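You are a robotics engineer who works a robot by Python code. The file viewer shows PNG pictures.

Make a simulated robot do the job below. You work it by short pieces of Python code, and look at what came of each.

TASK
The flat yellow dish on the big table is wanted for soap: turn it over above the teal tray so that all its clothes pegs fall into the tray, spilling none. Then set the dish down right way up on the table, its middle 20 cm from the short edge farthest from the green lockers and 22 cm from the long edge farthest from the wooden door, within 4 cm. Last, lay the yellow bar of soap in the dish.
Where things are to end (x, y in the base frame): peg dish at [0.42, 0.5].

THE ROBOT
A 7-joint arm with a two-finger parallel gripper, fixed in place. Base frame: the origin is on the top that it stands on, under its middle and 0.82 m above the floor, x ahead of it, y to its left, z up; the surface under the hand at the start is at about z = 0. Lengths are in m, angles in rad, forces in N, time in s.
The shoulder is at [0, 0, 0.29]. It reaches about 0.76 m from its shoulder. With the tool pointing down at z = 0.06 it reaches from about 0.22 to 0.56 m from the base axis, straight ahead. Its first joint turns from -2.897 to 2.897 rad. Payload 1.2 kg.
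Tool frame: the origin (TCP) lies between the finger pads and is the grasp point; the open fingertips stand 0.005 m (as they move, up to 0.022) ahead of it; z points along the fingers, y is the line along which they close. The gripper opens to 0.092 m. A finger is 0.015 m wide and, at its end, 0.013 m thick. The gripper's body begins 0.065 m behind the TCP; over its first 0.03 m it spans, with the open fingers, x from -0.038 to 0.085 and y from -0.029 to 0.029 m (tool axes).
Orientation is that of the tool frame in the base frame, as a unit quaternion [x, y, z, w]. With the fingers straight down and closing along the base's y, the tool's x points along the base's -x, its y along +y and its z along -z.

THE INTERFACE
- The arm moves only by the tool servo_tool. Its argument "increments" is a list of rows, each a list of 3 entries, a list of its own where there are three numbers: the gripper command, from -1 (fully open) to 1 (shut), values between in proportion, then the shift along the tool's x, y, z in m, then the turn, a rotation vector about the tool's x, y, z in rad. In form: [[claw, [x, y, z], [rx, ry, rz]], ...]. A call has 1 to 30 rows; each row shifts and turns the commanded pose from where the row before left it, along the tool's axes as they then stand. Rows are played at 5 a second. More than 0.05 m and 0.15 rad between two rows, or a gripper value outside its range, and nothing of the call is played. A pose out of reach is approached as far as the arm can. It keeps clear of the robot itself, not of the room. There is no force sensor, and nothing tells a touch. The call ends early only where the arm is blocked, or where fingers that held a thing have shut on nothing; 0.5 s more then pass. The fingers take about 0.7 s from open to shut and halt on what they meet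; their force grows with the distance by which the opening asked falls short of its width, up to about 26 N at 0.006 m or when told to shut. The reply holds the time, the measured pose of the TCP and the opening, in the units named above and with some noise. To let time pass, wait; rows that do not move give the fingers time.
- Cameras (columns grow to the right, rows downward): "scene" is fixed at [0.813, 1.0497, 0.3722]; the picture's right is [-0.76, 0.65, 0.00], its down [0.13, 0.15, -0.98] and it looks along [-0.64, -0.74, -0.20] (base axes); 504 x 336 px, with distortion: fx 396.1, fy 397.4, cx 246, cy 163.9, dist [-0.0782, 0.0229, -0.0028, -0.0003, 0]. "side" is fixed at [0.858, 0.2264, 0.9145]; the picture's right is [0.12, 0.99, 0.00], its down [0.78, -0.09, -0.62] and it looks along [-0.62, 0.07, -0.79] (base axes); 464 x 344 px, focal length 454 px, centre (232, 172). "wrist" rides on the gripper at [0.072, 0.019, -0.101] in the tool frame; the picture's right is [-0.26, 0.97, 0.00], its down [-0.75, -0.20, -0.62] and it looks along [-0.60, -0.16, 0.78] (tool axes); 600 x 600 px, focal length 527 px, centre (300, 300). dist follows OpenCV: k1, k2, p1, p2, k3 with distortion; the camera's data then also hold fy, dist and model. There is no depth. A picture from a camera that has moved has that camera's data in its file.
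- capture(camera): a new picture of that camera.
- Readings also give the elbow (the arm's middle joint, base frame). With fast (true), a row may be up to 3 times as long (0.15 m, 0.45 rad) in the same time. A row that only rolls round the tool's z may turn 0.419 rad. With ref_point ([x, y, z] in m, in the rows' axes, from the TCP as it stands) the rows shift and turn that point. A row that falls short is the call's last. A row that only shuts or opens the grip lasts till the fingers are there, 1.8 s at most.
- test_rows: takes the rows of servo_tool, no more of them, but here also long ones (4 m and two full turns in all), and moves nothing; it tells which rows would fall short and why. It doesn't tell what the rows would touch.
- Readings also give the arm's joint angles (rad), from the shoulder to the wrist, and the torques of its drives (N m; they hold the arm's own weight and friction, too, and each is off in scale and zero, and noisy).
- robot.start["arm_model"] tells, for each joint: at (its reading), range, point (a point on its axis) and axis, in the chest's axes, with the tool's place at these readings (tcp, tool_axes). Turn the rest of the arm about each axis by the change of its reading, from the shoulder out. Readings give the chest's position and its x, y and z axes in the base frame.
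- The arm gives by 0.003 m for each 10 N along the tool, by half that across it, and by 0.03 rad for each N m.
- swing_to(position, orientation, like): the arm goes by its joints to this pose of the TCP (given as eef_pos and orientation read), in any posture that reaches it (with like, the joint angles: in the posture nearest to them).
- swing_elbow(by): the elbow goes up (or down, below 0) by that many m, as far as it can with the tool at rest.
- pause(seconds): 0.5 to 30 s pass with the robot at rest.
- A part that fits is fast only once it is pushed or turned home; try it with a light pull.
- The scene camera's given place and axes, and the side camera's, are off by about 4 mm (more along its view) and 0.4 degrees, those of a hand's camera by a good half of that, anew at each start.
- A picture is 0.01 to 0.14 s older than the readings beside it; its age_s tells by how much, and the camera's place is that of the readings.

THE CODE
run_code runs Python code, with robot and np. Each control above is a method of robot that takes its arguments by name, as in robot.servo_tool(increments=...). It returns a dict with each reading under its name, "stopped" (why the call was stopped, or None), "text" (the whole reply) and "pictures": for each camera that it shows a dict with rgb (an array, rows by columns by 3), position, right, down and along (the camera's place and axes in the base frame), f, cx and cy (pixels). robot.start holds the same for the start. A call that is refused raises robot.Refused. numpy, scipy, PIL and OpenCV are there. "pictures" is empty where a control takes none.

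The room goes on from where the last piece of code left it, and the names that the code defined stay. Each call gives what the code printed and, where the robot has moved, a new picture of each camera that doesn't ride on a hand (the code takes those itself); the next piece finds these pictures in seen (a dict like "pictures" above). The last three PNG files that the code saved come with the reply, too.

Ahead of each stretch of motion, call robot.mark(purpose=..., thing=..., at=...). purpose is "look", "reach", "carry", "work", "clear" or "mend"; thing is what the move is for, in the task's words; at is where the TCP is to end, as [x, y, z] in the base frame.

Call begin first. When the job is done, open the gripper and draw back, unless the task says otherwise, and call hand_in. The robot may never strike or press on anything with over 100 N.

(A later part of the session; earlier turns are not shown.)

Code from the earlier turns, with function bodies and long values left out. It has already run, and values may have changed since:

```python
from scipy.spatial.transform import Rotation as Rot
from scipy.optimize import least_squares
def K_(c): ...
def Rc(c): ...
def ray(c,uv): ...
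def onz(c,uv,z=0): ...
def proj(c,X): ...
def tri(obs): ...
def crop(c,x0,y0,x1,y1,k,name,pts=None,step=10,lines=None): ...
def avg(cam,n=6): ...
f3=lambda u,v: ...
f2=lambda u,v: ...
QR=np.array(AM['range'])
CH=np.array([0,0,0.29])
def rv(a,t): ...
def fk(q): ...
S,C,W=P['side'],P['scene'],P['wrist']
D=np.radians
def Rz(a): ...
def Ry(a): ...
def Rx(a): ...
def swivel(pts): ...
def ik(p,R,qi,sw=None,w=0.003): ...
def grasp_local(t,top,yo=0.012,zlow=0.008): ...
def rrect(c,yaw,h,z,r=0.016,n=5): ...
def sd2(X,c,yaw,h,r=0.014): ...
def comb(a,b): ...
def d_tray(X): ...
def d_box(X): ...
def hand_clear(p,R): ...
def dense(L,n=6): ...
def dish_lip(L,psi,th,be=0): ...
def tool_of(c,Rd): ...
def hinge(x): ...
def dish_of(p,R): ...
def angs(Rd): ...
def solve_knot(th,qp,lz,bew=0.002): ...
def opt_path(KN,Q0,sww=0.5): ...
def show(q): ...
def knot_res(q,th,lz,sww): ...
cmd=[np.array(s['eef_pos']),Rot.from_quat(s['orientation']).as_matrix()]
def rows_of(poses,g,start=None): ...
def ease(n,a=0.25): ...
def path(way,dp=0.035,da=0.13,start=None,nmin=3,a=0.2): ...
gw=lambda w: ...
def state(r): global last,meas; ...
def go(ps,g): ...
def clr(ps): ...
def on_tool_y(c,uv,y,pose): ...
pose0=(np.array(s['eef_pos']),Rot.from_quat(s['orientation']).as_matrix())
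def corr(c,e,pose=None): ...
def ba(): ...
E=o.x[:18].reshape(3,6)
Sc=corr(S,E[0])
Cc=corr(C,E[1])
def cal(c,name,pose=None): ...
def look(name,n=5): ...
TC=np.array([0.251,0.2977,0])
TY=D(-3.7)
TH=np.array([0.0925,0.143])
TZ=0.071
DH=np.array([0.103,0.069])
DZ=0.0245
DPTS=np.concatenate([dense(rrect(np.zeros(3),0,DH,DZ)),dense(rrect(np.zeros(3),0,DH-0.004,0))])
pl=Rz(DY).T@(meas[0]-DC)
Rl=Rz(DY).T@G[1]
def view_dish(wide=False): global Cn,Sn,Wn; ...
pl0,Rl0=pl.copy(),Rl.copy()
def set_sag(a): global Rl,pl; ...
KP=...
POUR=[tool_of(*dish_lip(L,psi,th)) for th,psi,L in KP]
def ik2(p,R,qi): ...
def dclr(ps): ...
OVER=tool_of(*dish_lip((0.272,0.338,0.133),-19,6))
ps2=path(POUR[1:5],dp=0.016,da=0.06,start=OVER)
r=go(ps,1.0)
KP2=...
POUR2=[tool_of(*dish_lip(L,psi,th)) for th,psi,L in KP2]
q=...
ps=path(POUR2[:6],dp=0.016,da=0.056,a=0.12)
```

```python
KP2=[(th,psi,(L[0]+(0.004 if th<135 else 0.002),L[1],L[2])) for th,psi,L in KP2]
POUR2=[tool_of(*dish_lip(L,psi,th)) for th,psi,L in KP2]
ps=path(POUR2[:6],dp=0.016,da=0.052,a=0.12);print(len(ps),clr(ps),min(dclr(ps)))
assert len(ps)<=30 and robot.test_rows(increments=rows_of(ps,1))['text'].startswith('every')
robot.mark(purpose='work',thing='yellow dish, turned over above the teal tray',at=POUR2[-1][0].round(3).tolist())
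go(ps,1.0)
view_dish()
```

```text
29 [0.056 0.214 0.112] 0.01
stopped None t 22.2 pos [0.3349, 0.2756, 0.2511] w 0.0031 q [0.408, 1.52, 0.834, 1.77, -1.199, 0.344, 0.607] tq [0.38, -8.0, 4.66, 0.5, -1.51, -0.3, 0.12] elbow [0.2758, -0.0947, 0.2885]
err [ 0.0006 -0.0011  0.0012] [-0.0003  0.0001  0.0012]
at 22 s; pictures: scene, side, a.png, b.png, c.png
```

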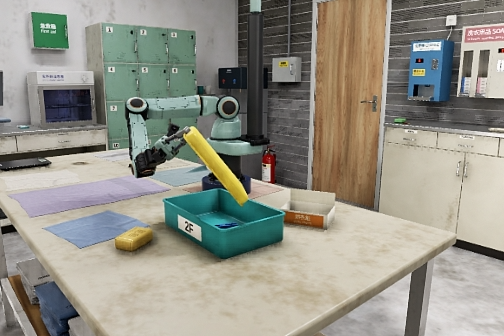

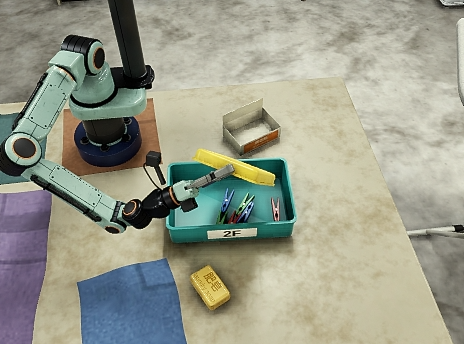

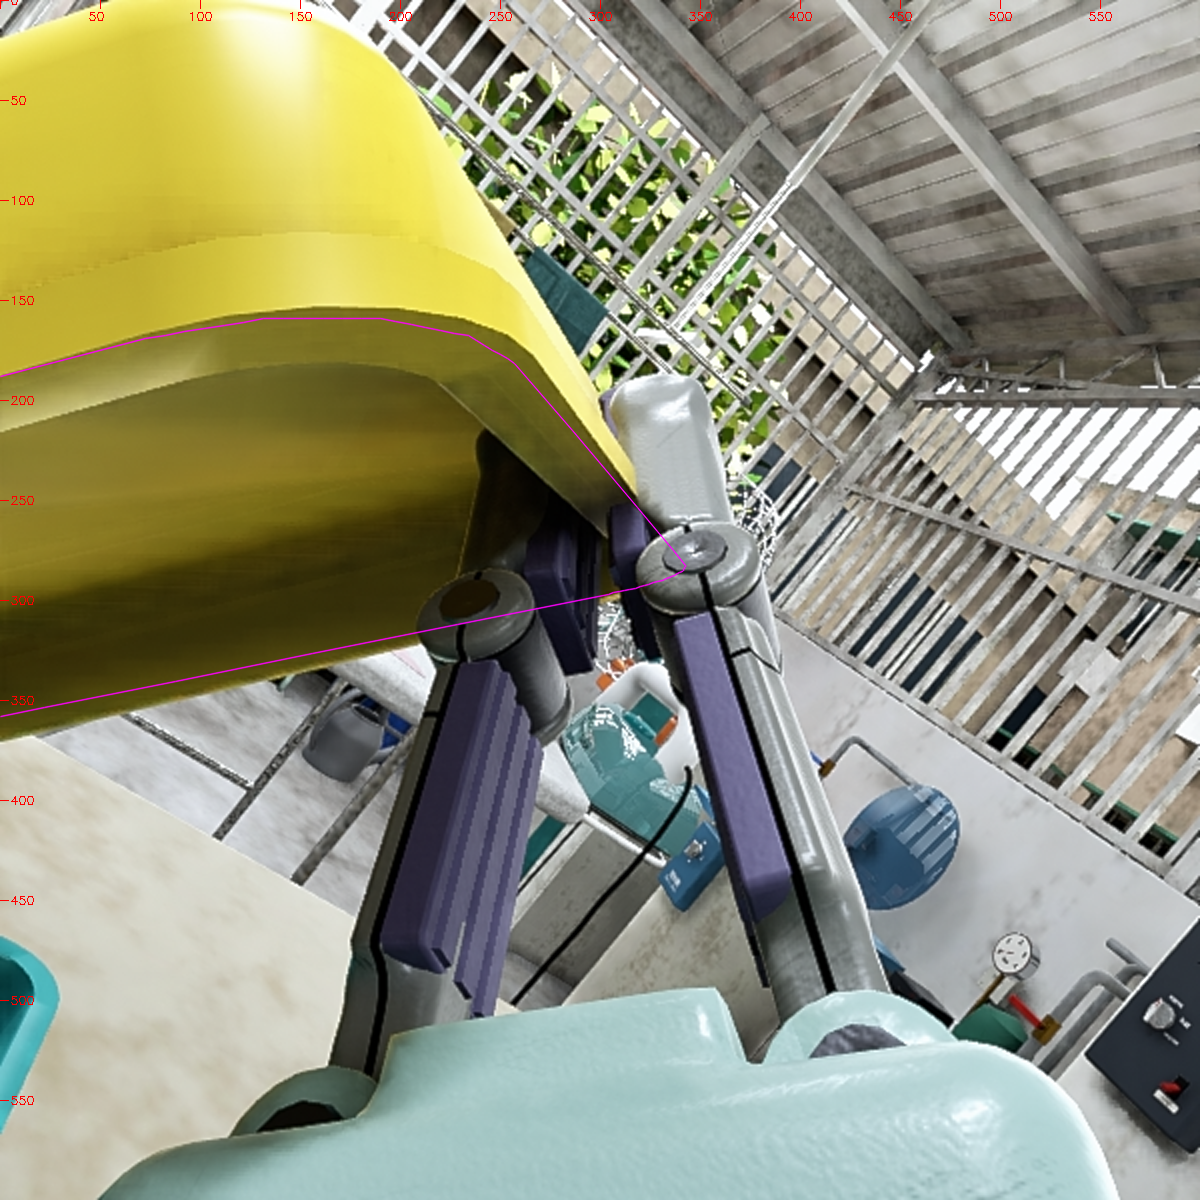

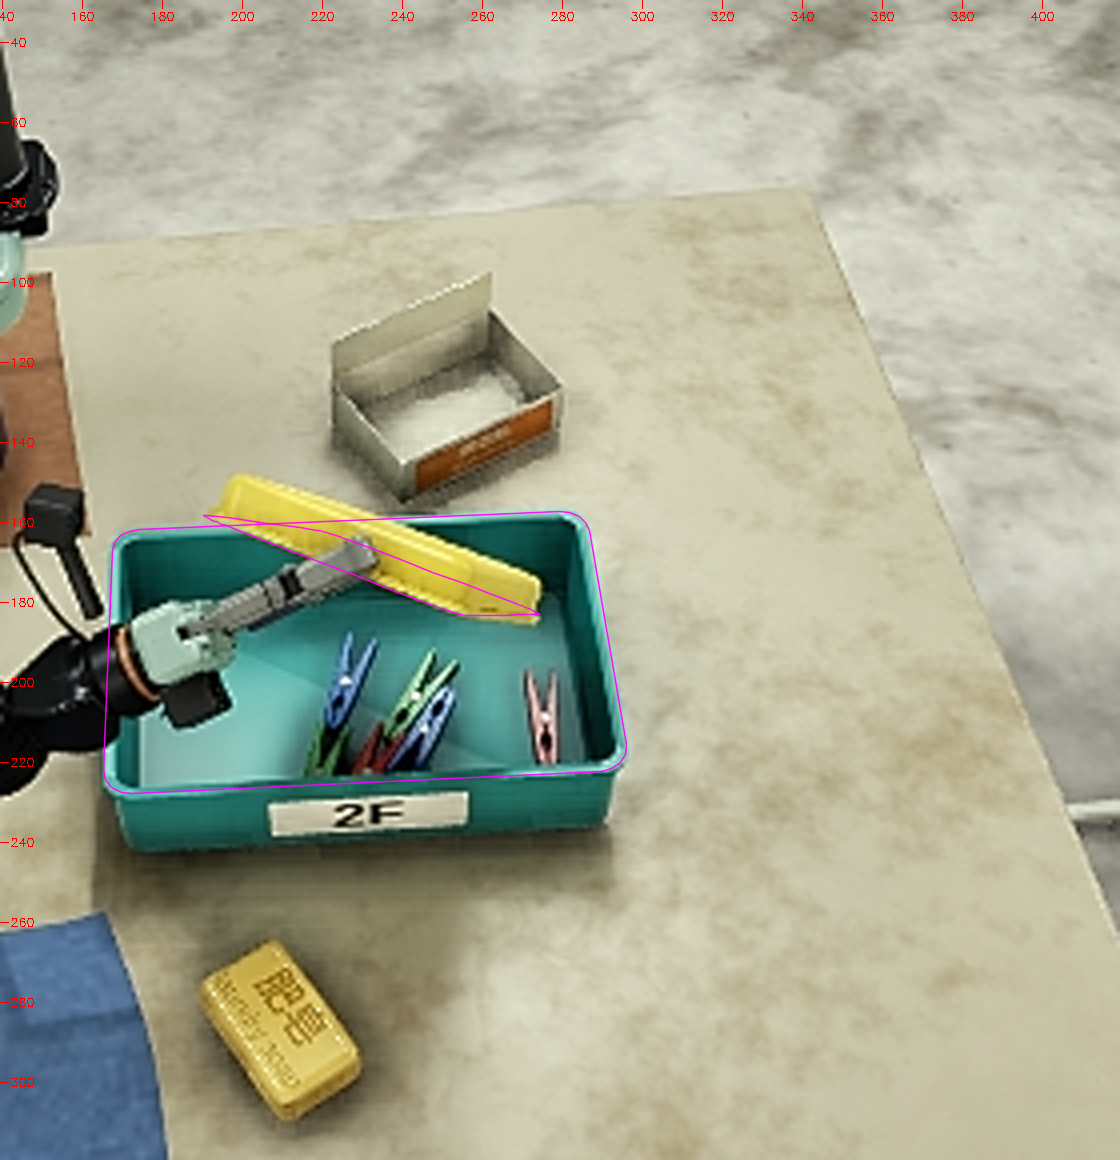

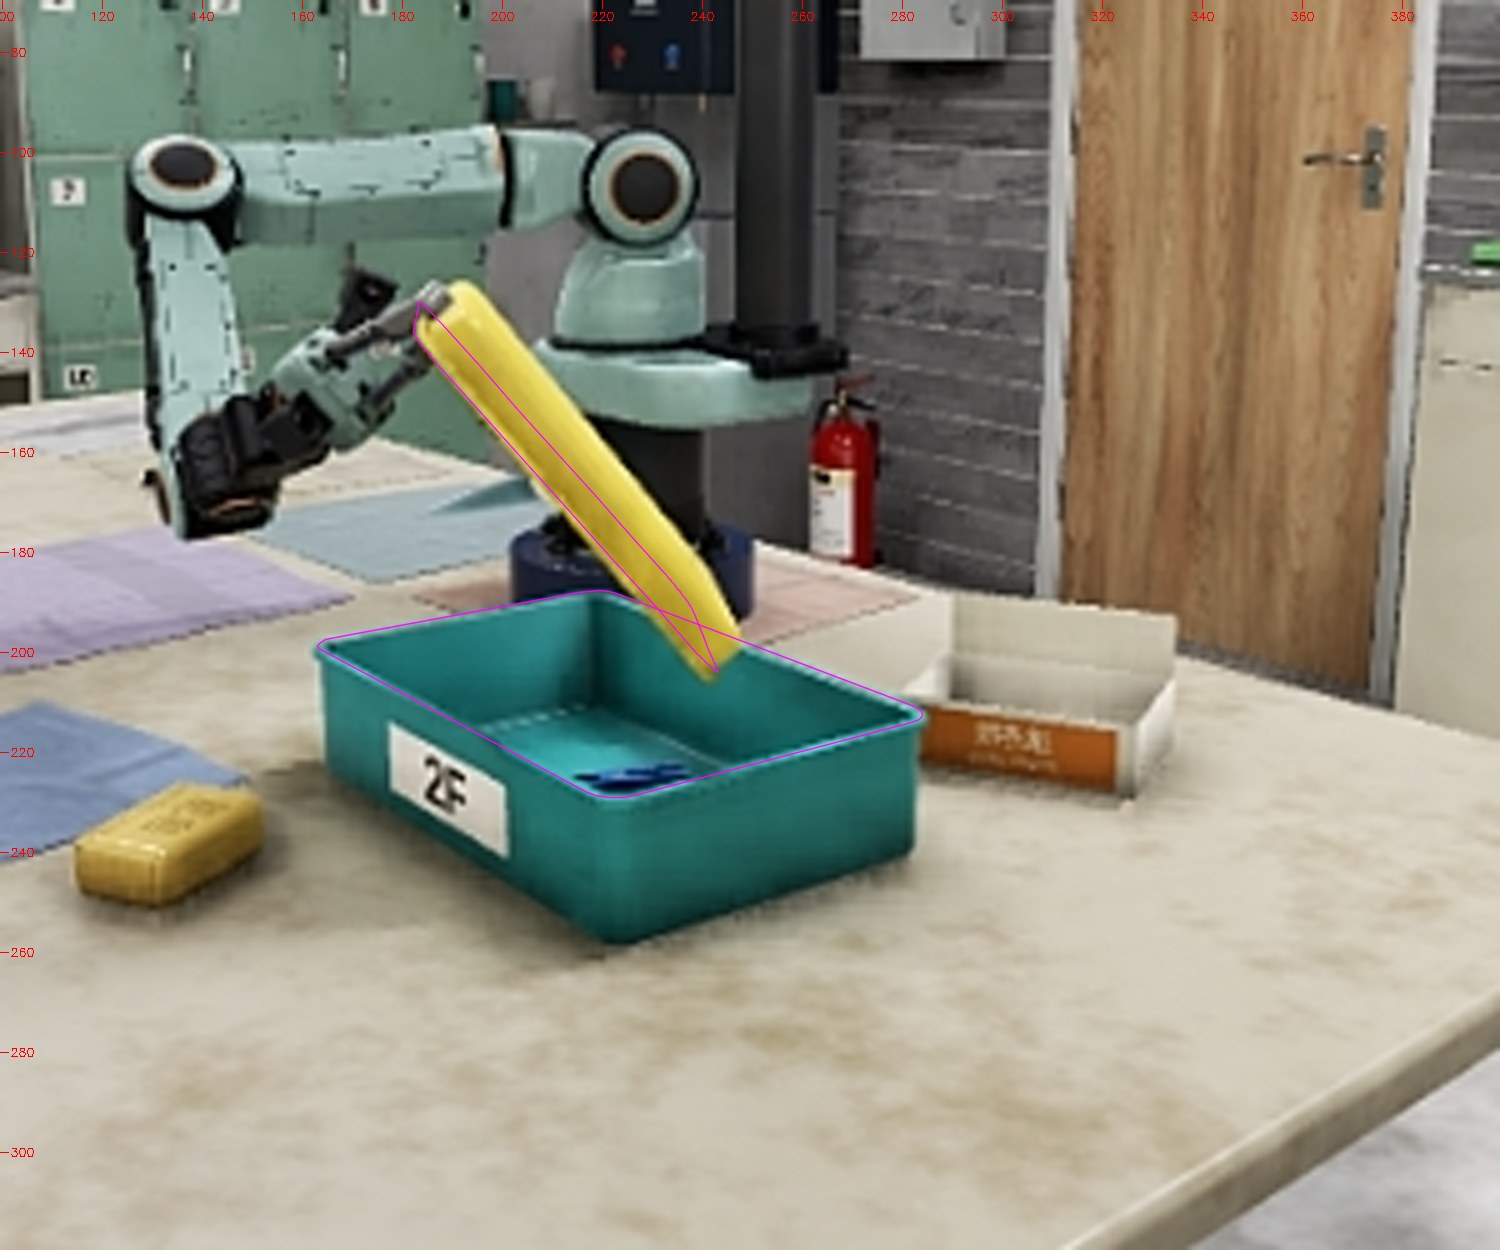

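```python
crop(Sn,200,175,300,235,10,'a.png')
print('edges',[onz(Sc,f3(*p)) for p in [(1215,690),(1355,1030)]],[onz(Cc,f3(*p)) for p in [(880,1000),(310,1000)]],[onz(corr(W,E[2],pose0),f2(*p)) for p in [(185,865),(1120,695)]])
set_sag(0.7)
def dish_c(c,psi,th): return tool_of(np.array(c,float),Rz(D(psi))@Ry(D(th)))
for c in [(0.42,0.5),(0.415,0.5),(0.412,0.5)]:
  for y in [-42,-44,-46,-48]:
    x=dish_c([*c,0],y,0);print(c,y,clr([x]),dclr([x]),np.linalg.norm(x[0]-0.196*x[1][:,2]-CH).round(3),ik2(*x,np.array([-1.06,1.41,.08,.81,.23,.13,.08]))[0].round(2))
TG=np.array([0.414,0.5,0]);PY=-44
BACK=[dish_c((0.28,0.30,0.215),-45,125),dish_c((0.285,0.335,0.2),-45,85),dish_c((0.32,0.39,0.175),-44,45),dish_c((0.385,0.465,0.125),-44,10),dish_c(TG+[0,0,0.06],PY,0)]
psA=path(POUR2[6:],dp=0.03,da=0.1,a=0.25);psB=path(BACK,dp=0.035,da=0.135,start=POUR2[-1],a=0.13)
print(len(psA),clr(psA),min(dclr(psA)),len(psB),clr(psB),dclr(psB))
q=np.array(last['joint angles'])
for x in (psA+psB)[::2]:
    q,e=ik2(*x,q);print(round(e,4),fk(q)[2][3].round(2),end=' ');show(q)
print(robot.test_rows(increments=rows_of(POUR2[6:]+psB[1::2]+[dish_c(TG,PY,0)],1))['text'])
```

```text
edges [array([0.3609, 0.6967, 0.    ]), array([0.6223, 0.6962, 0.    ])] [array([0.4181, 0.7005, 0.    ]), array([0.6394, 0.5155, 0.    ])] [array([ 0.638 , -0.1809,  0.    ]), array([ 0.6378,  0.4855, -0.    ])]
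(0.42, 0.5) -42 [0.016 0.17  0.026] [0.031] 0.546 [-1.07  1.47  0.07  0.69  0.23  0.19  0.07]
(0.42, 0.5) -44 [0.022 0.172 0.026] [0.031] 0.55 [-1.08  1.51  0.06  0.61  0.26  0.24  0.09]
(0.42, 0.5) -46 [0.028 0.174 0.026] [0.031] 0.555 [-1.1   1.55  0.04  0.51  0.29  0.3   0.12]
(0.42, 0.5) -48 [0.035 0.177 0.026] [0.031] 0.56 [-1.12  1.62 -0.04  0.37  0.28  0.4   0.19]
(0.415, 0.5) -42 [0.016 0.165 0.026] [0.027] 0.544 [-1.08  1.46  0.07  0.72  0.24  0.18  0.07]
(0.415, 0.5) -44 [0.022 0.168 0.026] [0.027] 0.548 [-1.09  1.49  0.07  0.65  0.27  0.22  0.09]
(0.415, 0.5) -46 [0.028 0.17  0.026] [0.027] 0.553 [-1.11  1.53  0.05  0.56  0.3   0.27  0.12]
(0.415, 0.5) -48 [0.034 0.173 0.026] [0.028] 0.558 [-1.13  1.59  0.01  0.43  0.31  0.35  0.16]
(0.412, 0.5) -42 [0.015 0.163 0.026] [0.025] 0.542 [-1.08  1.45  0.08  0.74  0.24  0.17  0.08]
(0.412, 0.5) -44 [0.022 0.165 0.026] [0.025] 0.547 [-1.09  1.48  0.07  0.67  0.28  0.21  0.1 ]
(0.412, 0.5) -46 [0.028 0.167 0.026] [0.025] 0.551 [-1.11  1.52  0.06  0.58  0.3   0.26  0.12]
(0.412, 0.5) -48 [0.034 0.17  0.026] [0.026] 0.556 [-1.13  1.57  0.03  0.47  0.32  0.33  0.15]
9 [0.046 0.296 0.093] 0.037 27 [0.035 0.176 0.086] [0.144, 0.134, 0.118, 0.098, 0.081, 0.069, 0.06, 0.047, 0.038, 0.03, 0.027, 0.028, 0.029, 0.028, 0.028, 0.029, 0.032, 0.036, 0.042, 0.05, 0.057, 0.056, 0.043, 0.025, 0.023, 0.029, 0.03]
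0.0 [ 0.27 -0.1   0.28] [-34.   0. 131.] tilt 131 lip [0.224 0.345 0.099] [ 0.41  1.53  0.84  1.78 -1.2   0.33  0.61] sw 67 wr [0.35 0.1  0.16] 0.055 0.037
0.0 [ 0.27 -0.11  0.27] [-38.   0. 139.] tilt 139 lip [0.225 0.346 0.124] [ 0.47  1.57  0.85  1.83 -1.24  0.27  0.63] sw 70 wr [0.34 0.09 0.15] 0.053 0.058
0.0 [ 0.26 -0.12  0.25] [-41.   0. 148.] tilt 148 lip [0.229 0.348 0.158] [ 0.52  1.64  0.87  1.88 -1.28  0.19  0.66] sw 74 wr [0.32 0.08 0.15] 0.05 0.091
0.0 [ 0.26 -0.13  0.23] [-44.  -0. 158.] tilt 158 lip [0.23  0.35  0.198] [ 0.55  1.7   0.9   1.94 -1.32  0.11  0.68] sw 79 wr [0.31 0.09 0.14] 0.047 0.129
0.0 [ 0.25 -0.13  0.23] [-45.   0. 163.] tilt 163 lip [0.23  0.35  0.217] [ 0.55  1.73  0.92  1.97 -1.34  0.07  0.68] sw 81 wr [0.3  0.09 0.14] 0.046 0.148
0.0 [ 0.25 -0.13  0.24] [-45.  -0. 159.] tilt 159 lip [0.23  0.348 0.203] [ 0.56  1.69  0.9   1.97 -1.32  0.09  0.66] sw 79 wr [0.3  0.08 0.15] 0.052 0.134
0.0 [ 0.26 -0.14  0.27] [-45.  -0. 146.] tilt 146 lip [0.234 0.341 0.165] [ 0.57  1.57  0.87  1.98 -1.27  0.14  0.57] sw 72 wr [0.31 0.07 0.16] 0.071 0.098
0.0 [ 0.26 -0.13  0.31] [-45.  -0. 131.] tilt 131 lip [0.246 0.332 0.128] [ 0.55  1.42  0.84  2.01 -1.19  0.15  0.46] sw 64 wr [0.32 0.07 0.19] 0.095 0.069
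0.0 [ 0.26 -0.12  0.36] [-45.   0. 116.] tilt 116 lip [0.263 0.322 0.105] [ 0.53  1.25  0.84  2.05 -1.1   0.12  0.35] sw 57 wr [0.32 0.07 0.22] 0.121 0.047
0.0 [ 0.24 -0.1   0.42] [-45.  -0. 101.] tilt 101 lip [0.281 0.315 0.097] [ 0.47  1.06  0.87  2.1  -0.98  0.05  0.28] sw 50 wr [0.31 0.09 0.27] 0.155 0.03
0.0 [ 0.22 -0.07  0.46] [-45.  -0.  86.] tilt 86 lip [0.306 0.311 0.099] [ 0.39  0.87  0.9   2.1  -0.83 -0.03  0.27] sw 43 wr [0.3  0.13 0.31] 0.191 0.028
0.0 [ 0.21 -0.03  0.49] [-45.   0.  72.] tilt 72 lip [0.335 0.311 0.103] [ 0.26  0.73  0.9   2.06 -0.64 -0.07  0.27] sw 36 wr [0.29 0.17 0.34] 0.207 0.028
0.0 [0.19 0.01 0.51] [-44.  -0.  57.] tilt 57 lip [0.363 0.316 0.11 ] [ 0.06  0.65  0.88  1.99 -0.4  -0.08  0.27] sw 31 wr [0.27 0.22 0.36] 0.208 0.029
0.0 [0.18 0.06 0.51] [-44.   0.  42.] tilt 42 lip [0.391 0.331 0.122] [-0.18  0.65  0.83  1.87 -0.12 -0.06  0.23] sw 28 wr [0.25 0.27 0.36] 0.189 0.036
0.0 [0.18 0.11 0.49] [-44.   0.  27.] tilt 27 lip [0.424 0.353 0.133] [-0.46  0.75  0.73  1.67  0.16 -0.02  0.13] sw 26 wr [0.24 0.34 0.35] 0.159 0.05
0.0 [0.17 0.18 0.44] [-44.   0.  13.] tilt 13 lip [0.455 0.384 0.135] [-0.73  0.93  0.59  1.37  0.38  0.04 -0.01] sw 23 wr [0.24 0.4  0.31] 0.114 0.056
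0.0 [0.16 0.23 0.38] [-44.  -0.   4.] tilt 4 lip [0.476 0.413 0.111] [-0.91  1.16  0.46  1.03  0.47  0.11 -0.12] sw 17 wr [0.24 0.45 0.26] 0.06 0.025
0.0 [0.15 0.25 0.34] [-44.  -0.   0.] tilt 0 lip [0.487 0.427 0.088] [-0.99  1.32  0.39  0.8   0.48  0.16 -0.17] sw 12 wr [0.25 0.47 0.23] 0.037 0.029
every row is in reach
at 22 s; pictures: scene, side, a.png
```

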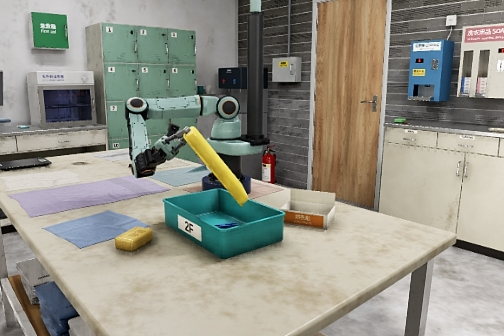

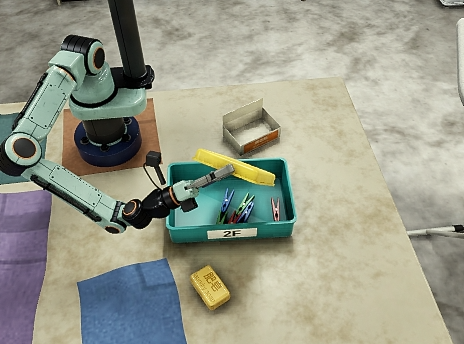

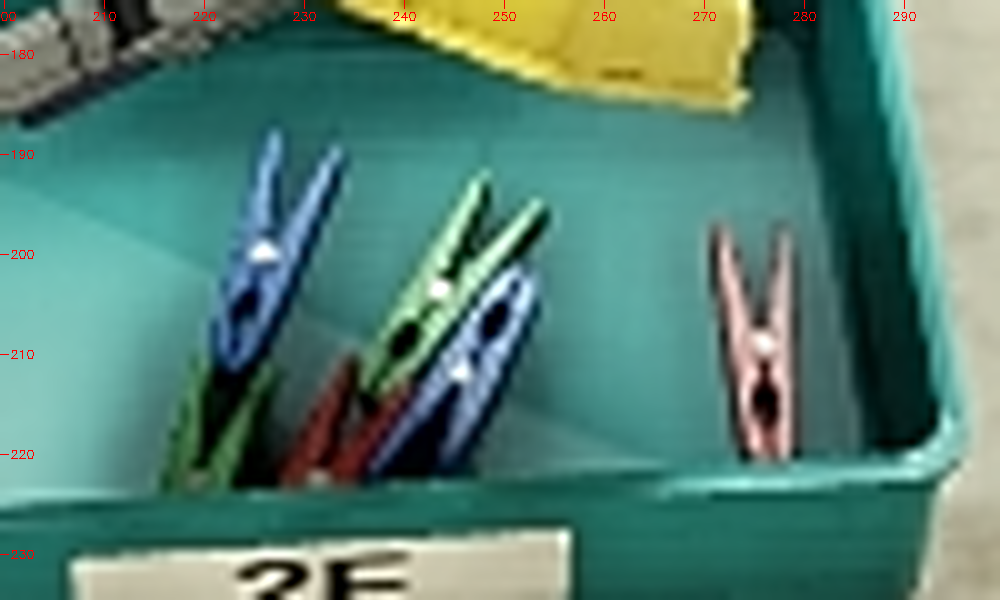

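```python
TG=np.array([0.416,0.499,0]);PY=-44
BACK=[dish_c((0.28,0.30,0.218),-45,125),dish_c((0.285,0.335,0.208),-45,85),dish_c((0.32,0.39,0.183),-44,45),dish_c((0.39,0.468,0.13),-44,10),dish_c(TG+[0,0,0.05],PY,0)]
psA=path([POUR2[6],tool_of(*dish_lip((0.23,0.35,0.198),-44,158))],dp=0.03,da=0.1,a=0.25);psB=path(BACK,dp=0.035,da=0.13,start=psA[-1],a=0.14)
print(len(psA),len(psB),clr(psA+psB),min(dclr(psA+psB)))
assert len(psB)<=30
robot.mark(purpose='work',thing='yellow dish, turned over above the teal tray',at=psA[-1][0].round(3).tolist())
r=go(psA,1.0)
Co=look('scene',2)
t=robot.test_rows(increments=rows_of(psB,1))['text'];print(t)
if not r['stopped'] and r['gripper_width']>0.002 and t.startswith('every'):
    robot.mark(purpose='carry',thing='yellow dish',at=dish_c(TG,PY,0)[0].round(3).tolist())
    go(psB,1.0)
Wn=look('wrist');Sn=look('side');Cn=look('scene');c,Rd=dish_of(*meas)
rim=dense(rrect(np.zeros(3),0,DH,DZ))@Rd.T+c;tr=rrect(TC,TY,TH,TZ)
crop(Wn,0,0,600,600,2,'a.png',lines=[proj(Wn,rim)],step=50)
crop(Sn,220,130,420,330,6,'b.png',lines=[proj(Sn,rim),proj(Sn,tr)],step=20);crop(Cn,120,140,350,320,6,'c.png',lines=[proj(Cn,rim),proj(Cn,tr)],step=20)
```

```text
8 27 [0.028 0.175 0.076] 0.023
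stopped None t 24.3 pos [0.366, 0.2222, 0.2722] w 0.0031 q [0.606, 1.773, 0.99, 1.95, -1.185, 0.157, 0.644] tq [0.37, -6.08, 4.94, 1.69, -1.18, 0.17, 0.21] elbow [0.2436, -0.1395, 0.2174]
err [-0.0003 -0.0001 -0.0008] [-0.0003 -0.002  -0.003 ]
every row is in reach
stopped None t 30.3 pos [0.346, 0.5695, 0.074] w 0.0031 q [-0.974, 1.367, 0.433, 0.756, 0.482, 0.145, -0.218] tq [-0.49, -12.5, 0.37, -4.46, -0.03, -0.92, -0.2] elbow [0.1493, 0.2461, 0.3206]
err [-0.0013  0.0002 -0.0009] [0.0057 0.007  0.0059]
at 30 s; pictures: scene, side, a.png, b.png, c.png
```

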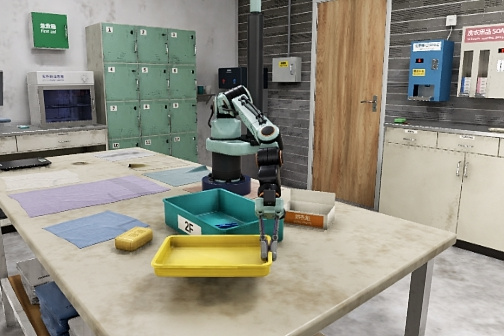

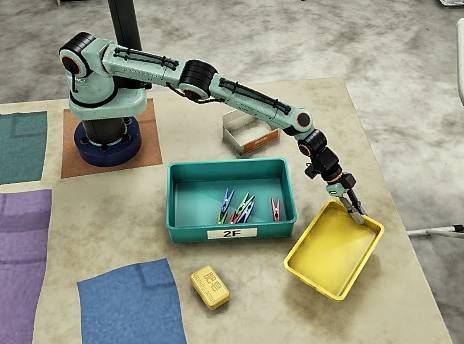

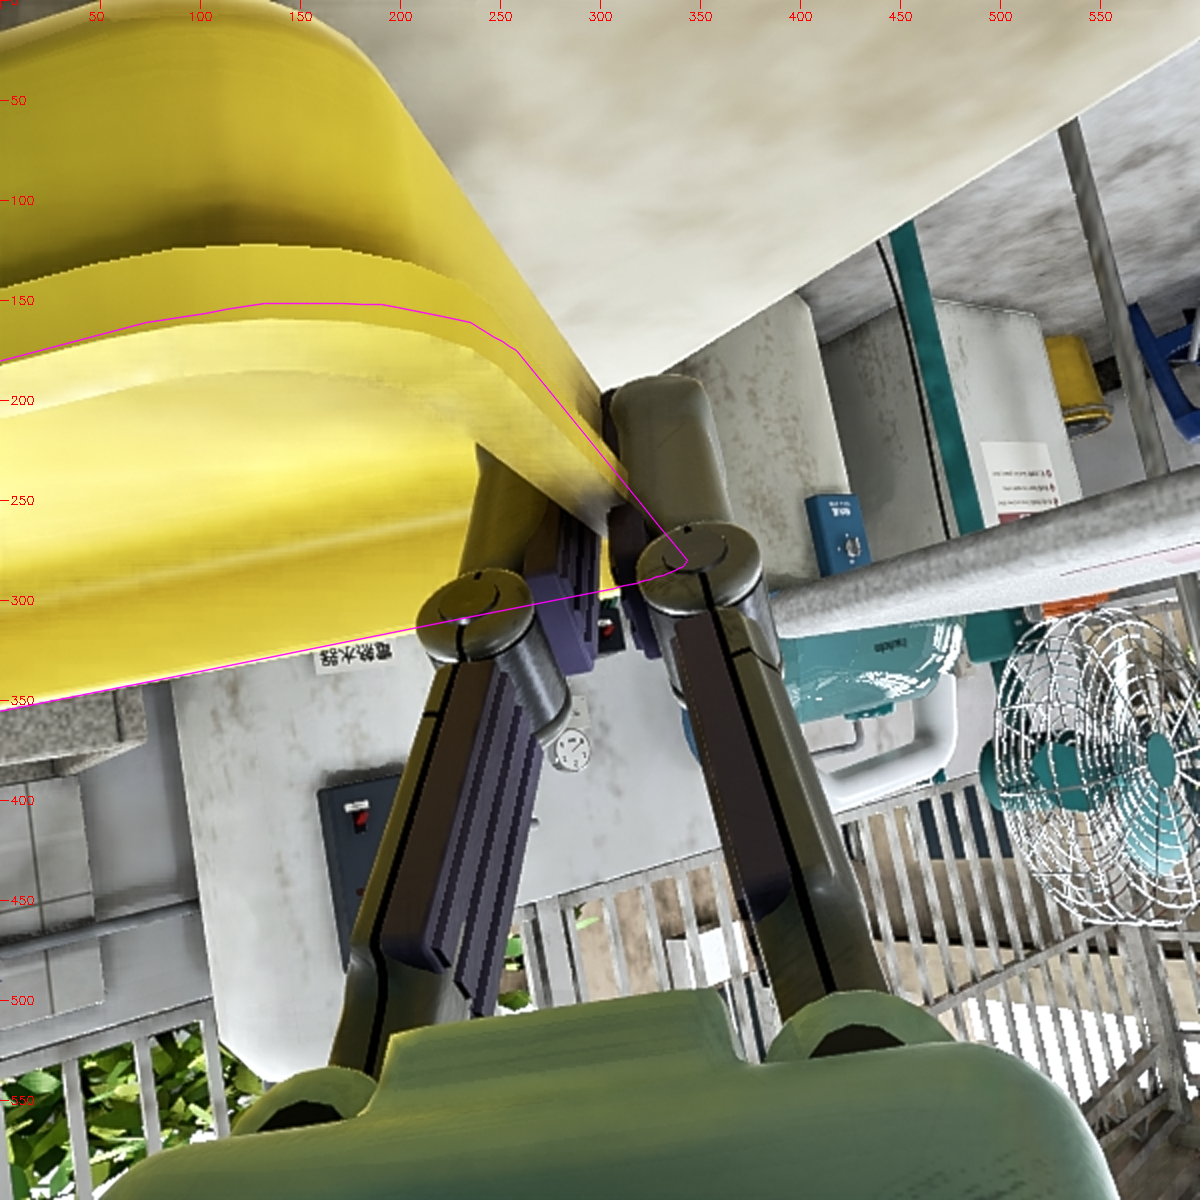

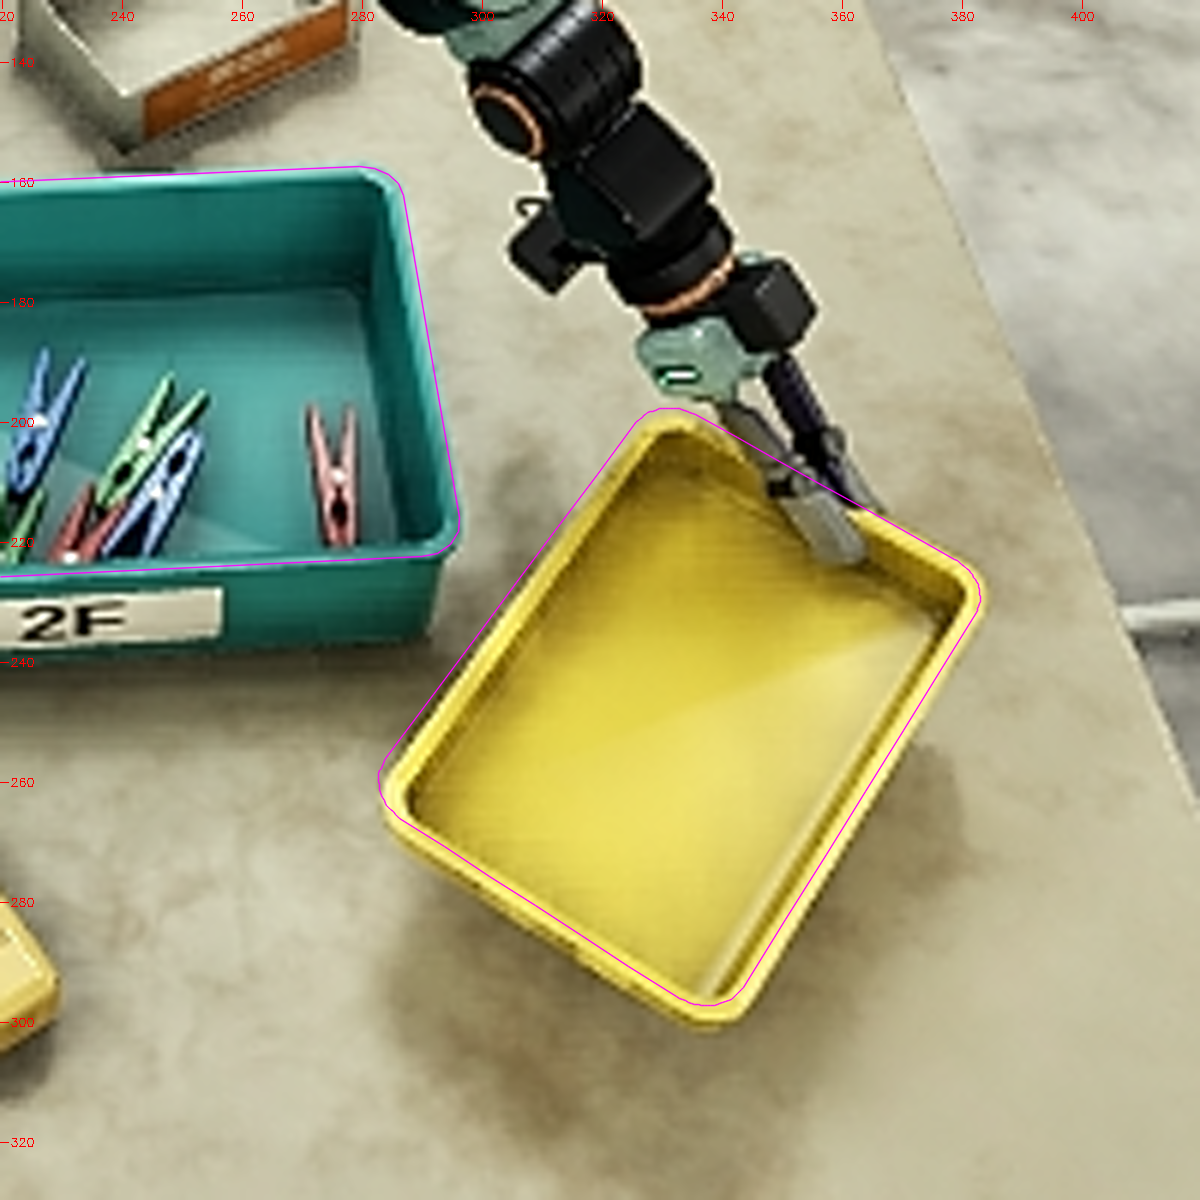

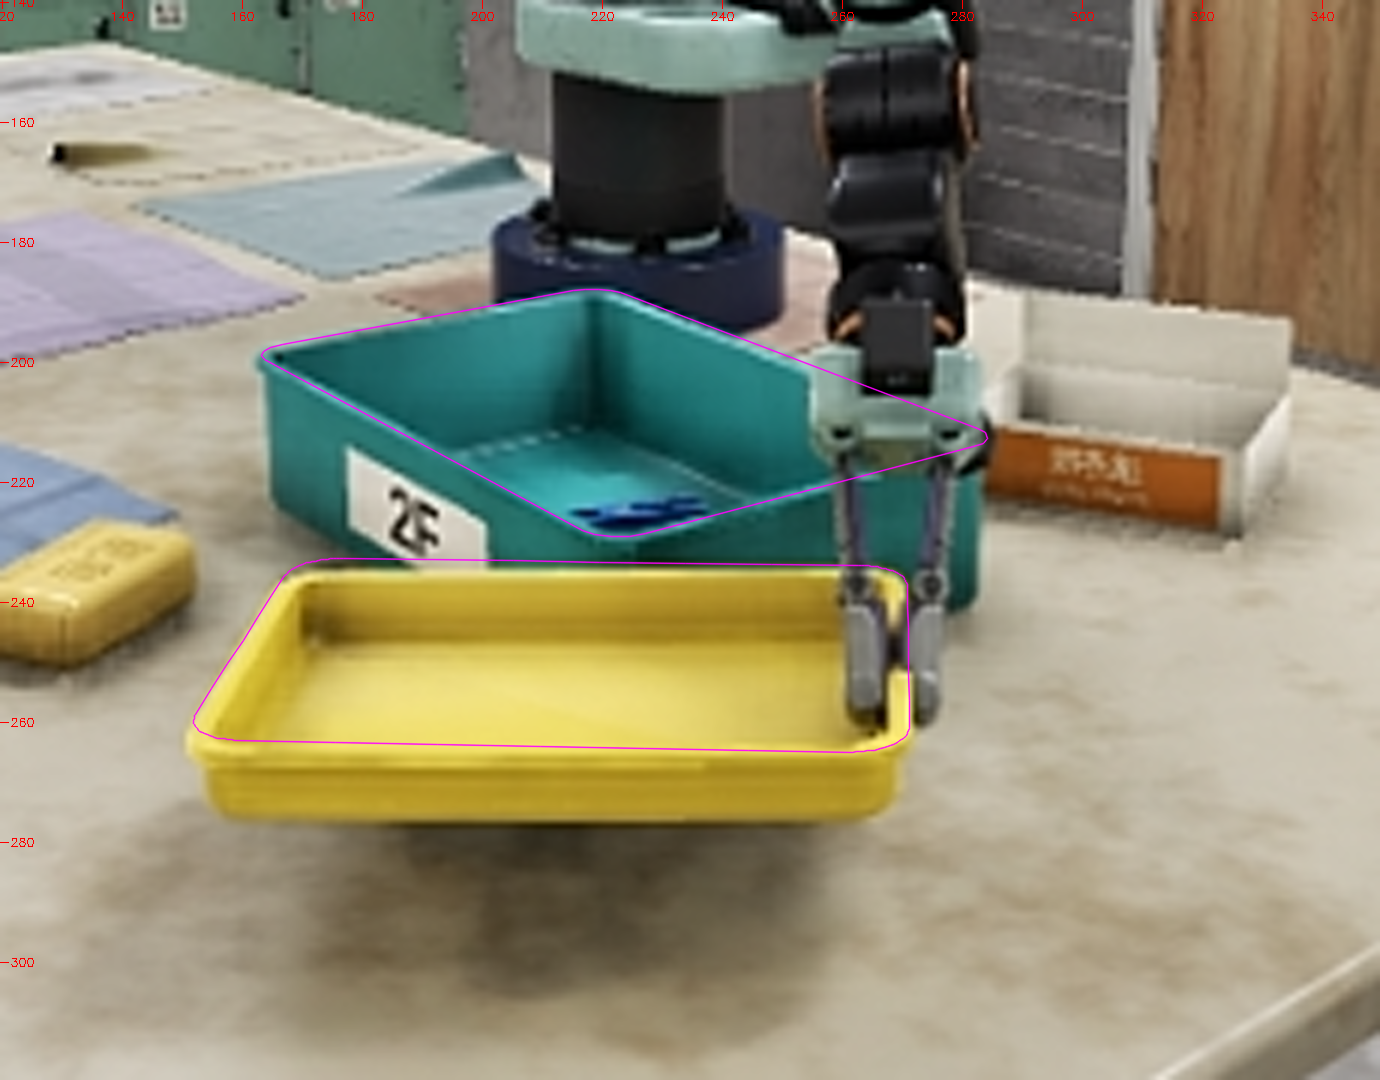

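```python
PL=dish_c(TG+[0,0,0.0015],PY,-0.7)
ps=path([PL],dp=0.011,a=0.35);print(len(ps),clr(ps),min(dclr(ps)))
assert robot.test_rows(increments=rows_of(ps,1))['text'].startswith('every')
robot.mark(purpose='carry',thing='yellow dish',at=PL[0].round(3).tolist())
r=go(ps,1.0)
if not r['stopped']:
    robot.mark(purpose='clear',thing='yellow dish',at=(PL[0]+[-0.01,-0.01,0.09]).round(3).tolist())
    go([PL],gw(0.024))
Sn=look('side');Cn=look('scene');W0=corr(W,E[2],pose0)
for z in [0.022,0.026,0.03]:
    print(z,np.array([onz(Sc,f3(*p),z)[:2] for p in [(573,828),(624,795),(690,875),(633,918)]]).round(4).tolist())
    print(z,np.array([onz(W0,f2(*p),z)[:2] for p in [(596,558),(657,510),(750,598),(688,643)]]).round(4).tolist())
rim=rrect(TG,D(PY),DH,DZ)
crop(Sn,170,130,420,330,5,'b.png',lines=[proj(Sn,rim),proj(Sn,tr)],step=20);crop(Cn,100,160,350,330,6,'c.png',lines=[proj(Cn,rim),proj(Cn,tr)],step=20)
```

```text
7 [0.021 0.168 0.026] 0.027
stopped None t 32.0 pos [0.3473, 0.5699, 0.0265] w 0.0031 q [-1.019, 1.517, 0.393, 0.606, 0.464, 0.143, -0.215] tq [-0.13, -11.55, 0.3, -3.93, -0.19, -0.75, -0.13] elbow [0.1446, 0.2538, 0.2756]
err [0.0002 0.0004 0.0013] [-0.0028 -0.0008 -0.0048]
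stopped None t 32.8 pos [0.3475, 0.5703, 0.026] w 0.0242 q [-1.019, 1.52, 0.391, 0.602, 0.463, 0.145, -0.215] tq [-0.29, -11.14, 0.32, -3.68, -0.06, -0.65, 0.01] elbow [0.1419, 0.256, 0.2787]
err [0.0004 0.0008 0.0008] [-0.0009 -0.0007 -0.0034]
0.022 [[0.427, 0.1944], [0.4059, 0.2325], [0.4718, 0.2724], [0.4976, 0.2304]]
0.022 [[0.4287, 0.1932], [0.4066, 0.2329], [0.4788, 0.2703], [0.5027, 0.2292]]
0.026 [[0.4289, 0.1946], [0.4079, 0.2325], [0.4735, 0.2722], [0.4992, 0.2304]]
0.026 [[0.4259, 0.194], [0.404, 0.2333], [0.4755, 0.2704], [0.4993, 0.2297]]
0.03 [[0.4309, 0.1947], [0.4099, 0.2324], [0.4752, 0.272], [0.5008, 0.2304]]
0.03 [[0.4231, 0.1948], [0.4013, 0.2338], [0.4723, 0.2705], [0.4958, 0.2301]]
at 33 s; pictures: scene, side, b.png, c.png
```

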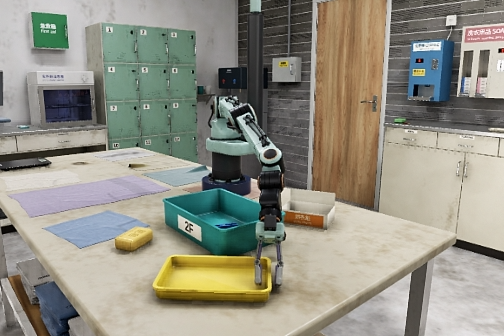

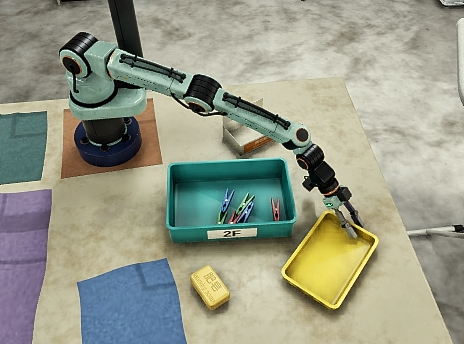

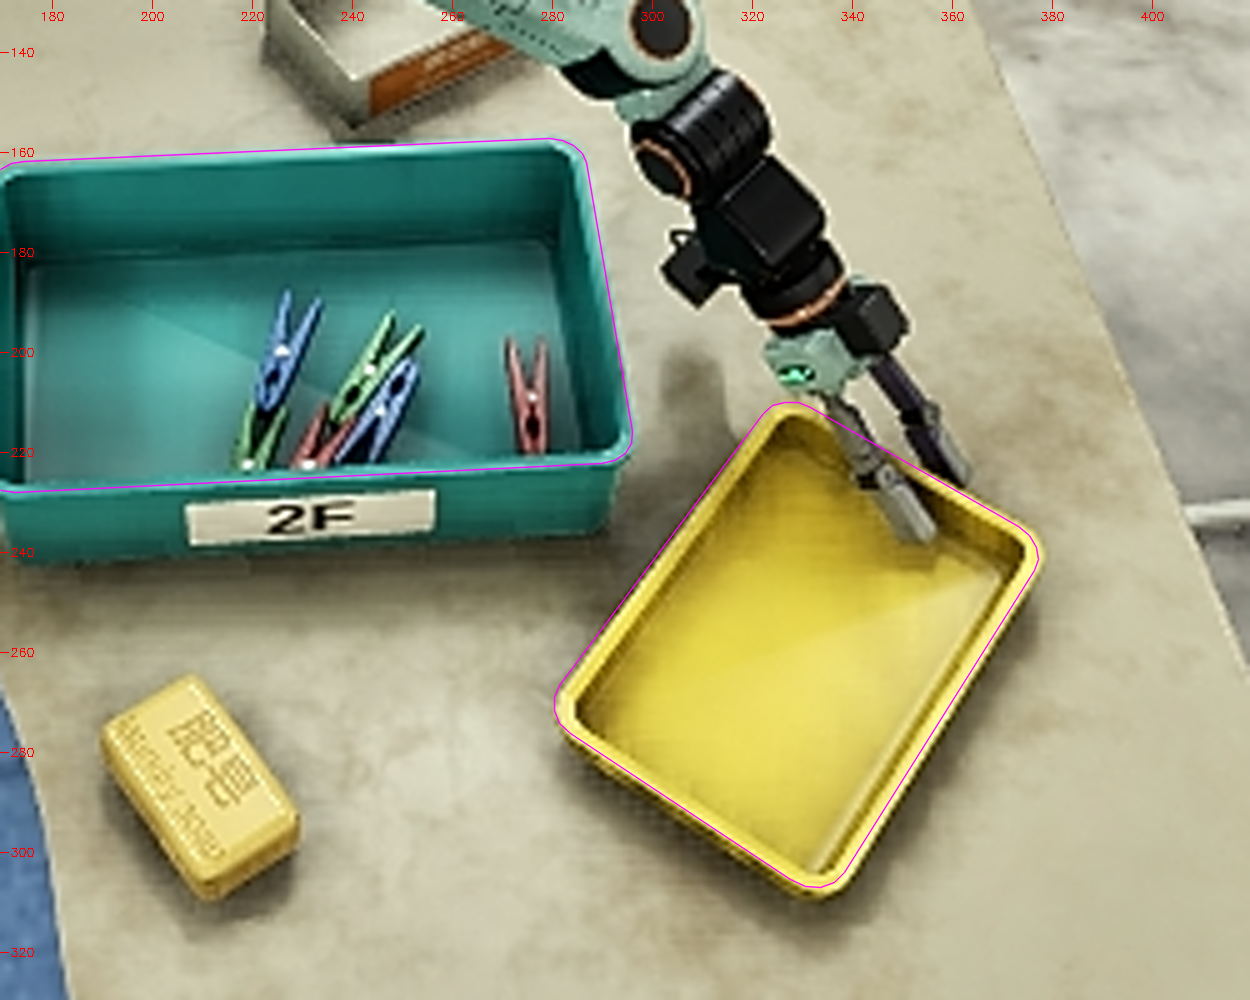

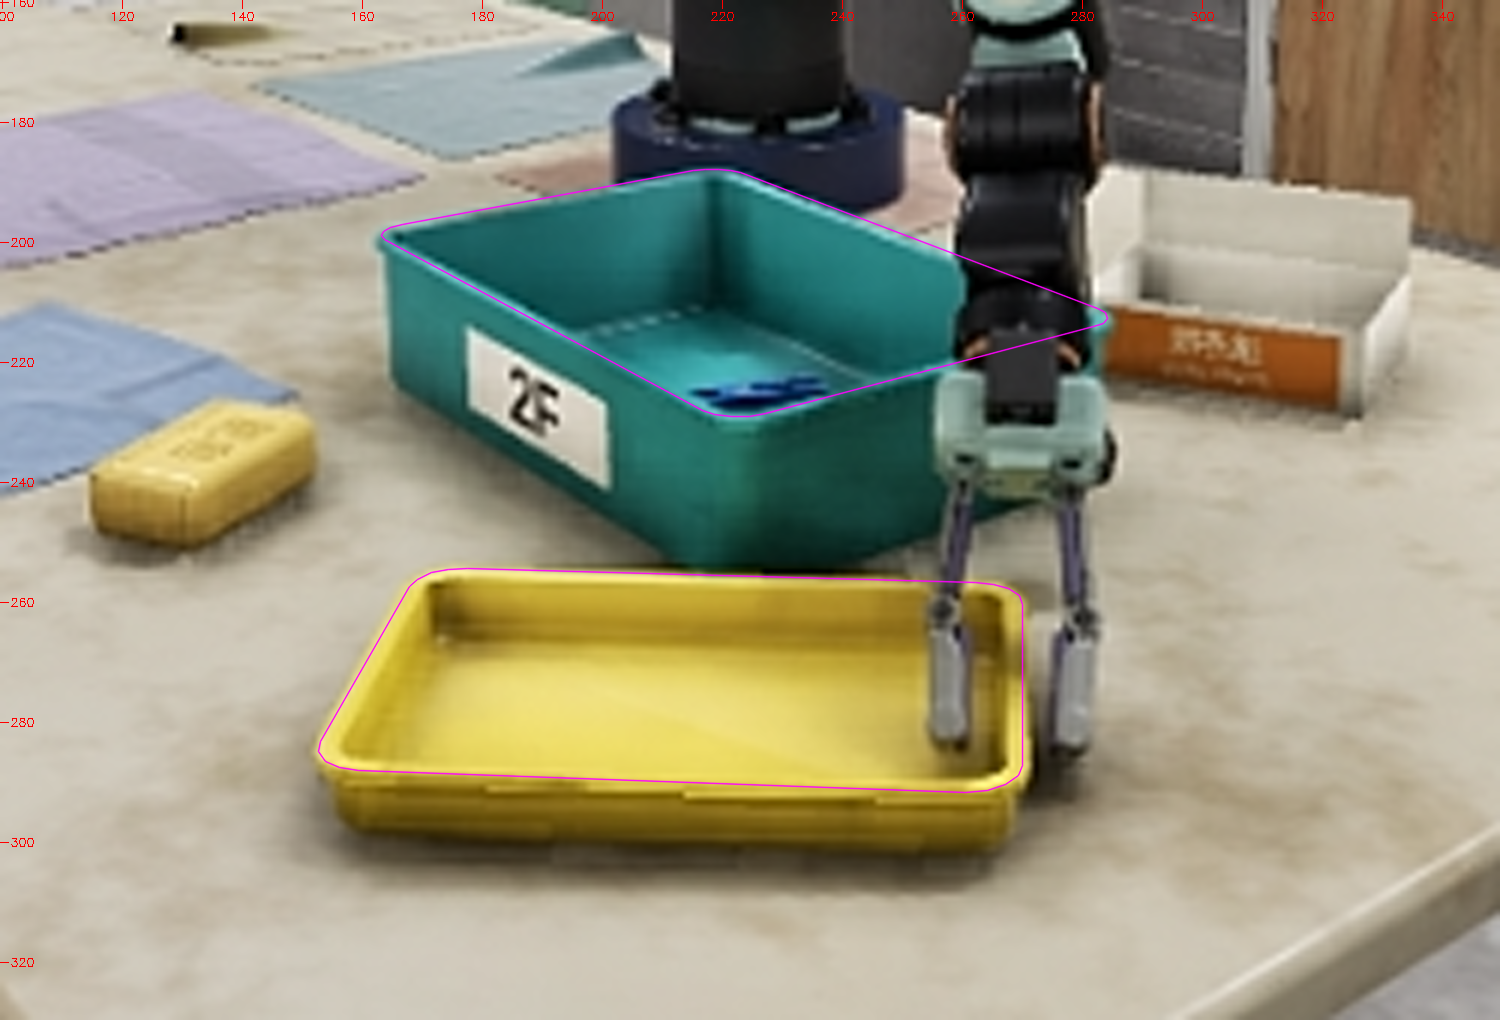

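```python
SC=np.array([0.4515,0.232,0]);SY=28.5
def RT(az,t,roll):
    l=np.array([np.cos(D(az)),np.sin(D(az)),0]);z=l*np.sin(D(t))-np.array([0,0,np.cos(D(t))]);x=-(l*np.cos(D(t))+np.array([0,0,np.sin(D(t))]))
    return np.array([x,np.cross(z,x),z]).T@Rz(D(roll))
lean=lambda az:np.array([np.cos(D(az)),np.sin(D(az)),0])
TS=37
SG=(SC-0.006*lean(SY)+[0,0,0.0255],RT(SY,TS,180));SPRE=(SG[0]-0.015*lean(SY)+[0,0,0.06],SG[1])
DCn=np.array([0.417,0.5,0]);SP=(DCn-0.007*lean(46)+[0,0,0.0255+0.003],RT(46,TS,180))
p0=cmd[0]
LIFT=(p0+[-0.004,-0.004,0.05],cmd[1])
way=[LIFT,(np.array([0.355,0.52,0.135]),RT(44,43,35)),(np.array([0.40,0.40,0.155]),RT(38,40,95)),(np.array([0.43,0.275,0.13]),RT(31,38,155)),SPRE]
ps=path(way,dp=0.03,da=0.145,a=0.1);print(len(ps),clr(ps),clr([SG]),clr([SP]))
q=np.array(last['joint angles'])
for x in ps[::2]+[SG,(SP[0]+[0,0,.06],SP[1]),SP]:
    q,e=ik2(*x,q);print(x[0].round(3),round(e,4),q.round(2),fk(q)[2][3].round(2),clr([x]))
print(robot.test_rows(increments=rows_of(ps[1::2]+[SG,SPRE,(SP[0]+[0,0,.06],SP[1]),SP],0))['text'])
print(robot.test_rows(increments=rows_of(ps[:30],0))['text'])
bx=[rrect(SC,D(SY),np.array([0.043,0.026]),z,0.006) for z in (0.003,0.025)]
crop(Sn,180,255,240,320,14,'a.png',lines=[proj(Sn,b) for b in bx]);crop(Cn,105,215,165,260,14,'b.png',lines=[proj(Cn,b) for b in bx])
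```

```text
29 [0.02  0.167 0.031] [0.027 0.285 0.037] [0.002 0.235 0.04 ]
[0.347 0.569 0.03 ] 0.0 [-1.01  1.5   0.39  0.62  0.46  0.14 -0.22] [0.14 0.25 0.28] [0.021 0.167 0.031]
[0.343 0.566 0.07 ] 0.0 [-0.98  1.36  0.42  0.79  0.5   0.12 -0.2 ] [0.15 0.25 0.32] [0.023 0.169 0.071]
[0.347 0.549 0.111] 0.0 [-0.9   1.22  0.52  0.95  0.56  0.1  -0.03] [0.16 0.23 0.36] [0.057 0.181 0.118]
[0.352 0.531 0.129] 0.0 [-0.81  1.16  0.63  1.05  0.61  0.07  0.19] [0.18 0.21 0.38] [0.085 0.196 0.138]
[0.359 0.508 0.139] 0.0 [-0.71  1.12  0.73  1.17  0.66  0.02  0.43] [0.19 0.19 0.4 ] [0.091 0.213 0.148]
[0.369 0.481 0.146] 0.0 [-0.59  1.08  0.83  1.28  0.7  -0.03  0.68] [0.21 0.17 0.41] [0.089 0.235 0.156]
[0.382 0.451 0.151] 0.0 [-0.48  1.06  0.91  1.38  0.74 -0.06  0.92] [0.22 0.14 0.42] [0.091 0.26  0.161]
[0.394 0.418 0.154] 0.0 [-0.36  1.05  0.98  1.46  0.77 -0.08  1.17] [0.23 0.12 0.42] [0.096 0.278 0.165]
[0.405 0.384 0.155] 0.0 [-0.24  1.04  1.05  1.54  0.79 -0.09  1.4 ] [0.24 0.09 0.42] [0.1   0.285 0.166]
[0.414 0.353 0.151] 0.0 [-0.14  1.05  1.11  1.61  0.82 -0.11  1.64] [0.25 0.06 0.42] [0.101 0.291 0.162]
[0.422 0.324 0.145] 0.0 [-0.04  1.07  1.16  1.67  0.84 -0.15  1.89] [0.26 0.04 0.42] [0.1   0.297 0.156]
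[0.428 0.294 0.136] 0.0 [ 0.06  1.1   1.2   1.74  0.86 -0.2   2.13] [0.26 0.01 0.41] [0.096 0.304 0.148]
[0.431 0.262 0.123] 0.0 [ 0.16  1.14  1.23  1.81  0.86 -0.26  2.37] [ 0.27 -0.02  0.4 ] [0.089 0.31  0.135]
[0.433 0.233 0.097] 0.0 [ 0.24  1.21  1.23  1.86  0.85 -0.34  2.57] [ 0.27 -0.04  0.38] [0.064 0.309 0.108]
[0.433 0.222 0.085] 0.0 [ 0.27  1.24  1.22  1.88  0.85 -0.36  2.64] [ 0.28 -0.05  0.37] [0.054 0.308 0.097]
[0.446 0.229 0.026] 0.0 [ 0.21  1.39  1.11  1.75  0.73 -0.45  2.53] [ 0.29 -0.03  0.33] [0.027 0.285 0.037]
[0.412 0.495 0.088] 0.0 [-0.62  1.42  1.07  0.76  0.8   0.06  2.31] [0.22 0.19 0.32] [0.051 0.268 0.1  ]
[0.412 0.495 0.028] 0.0 [-0.65  1.55  1.03  0.68  0.71  0.02  2.29] [0.22 0.2  0.28] [0.002 0.235 0.04 ]
every row is in reach
every row is in reach
at 33 s; pictures: scene, side, a.png, b.png
```

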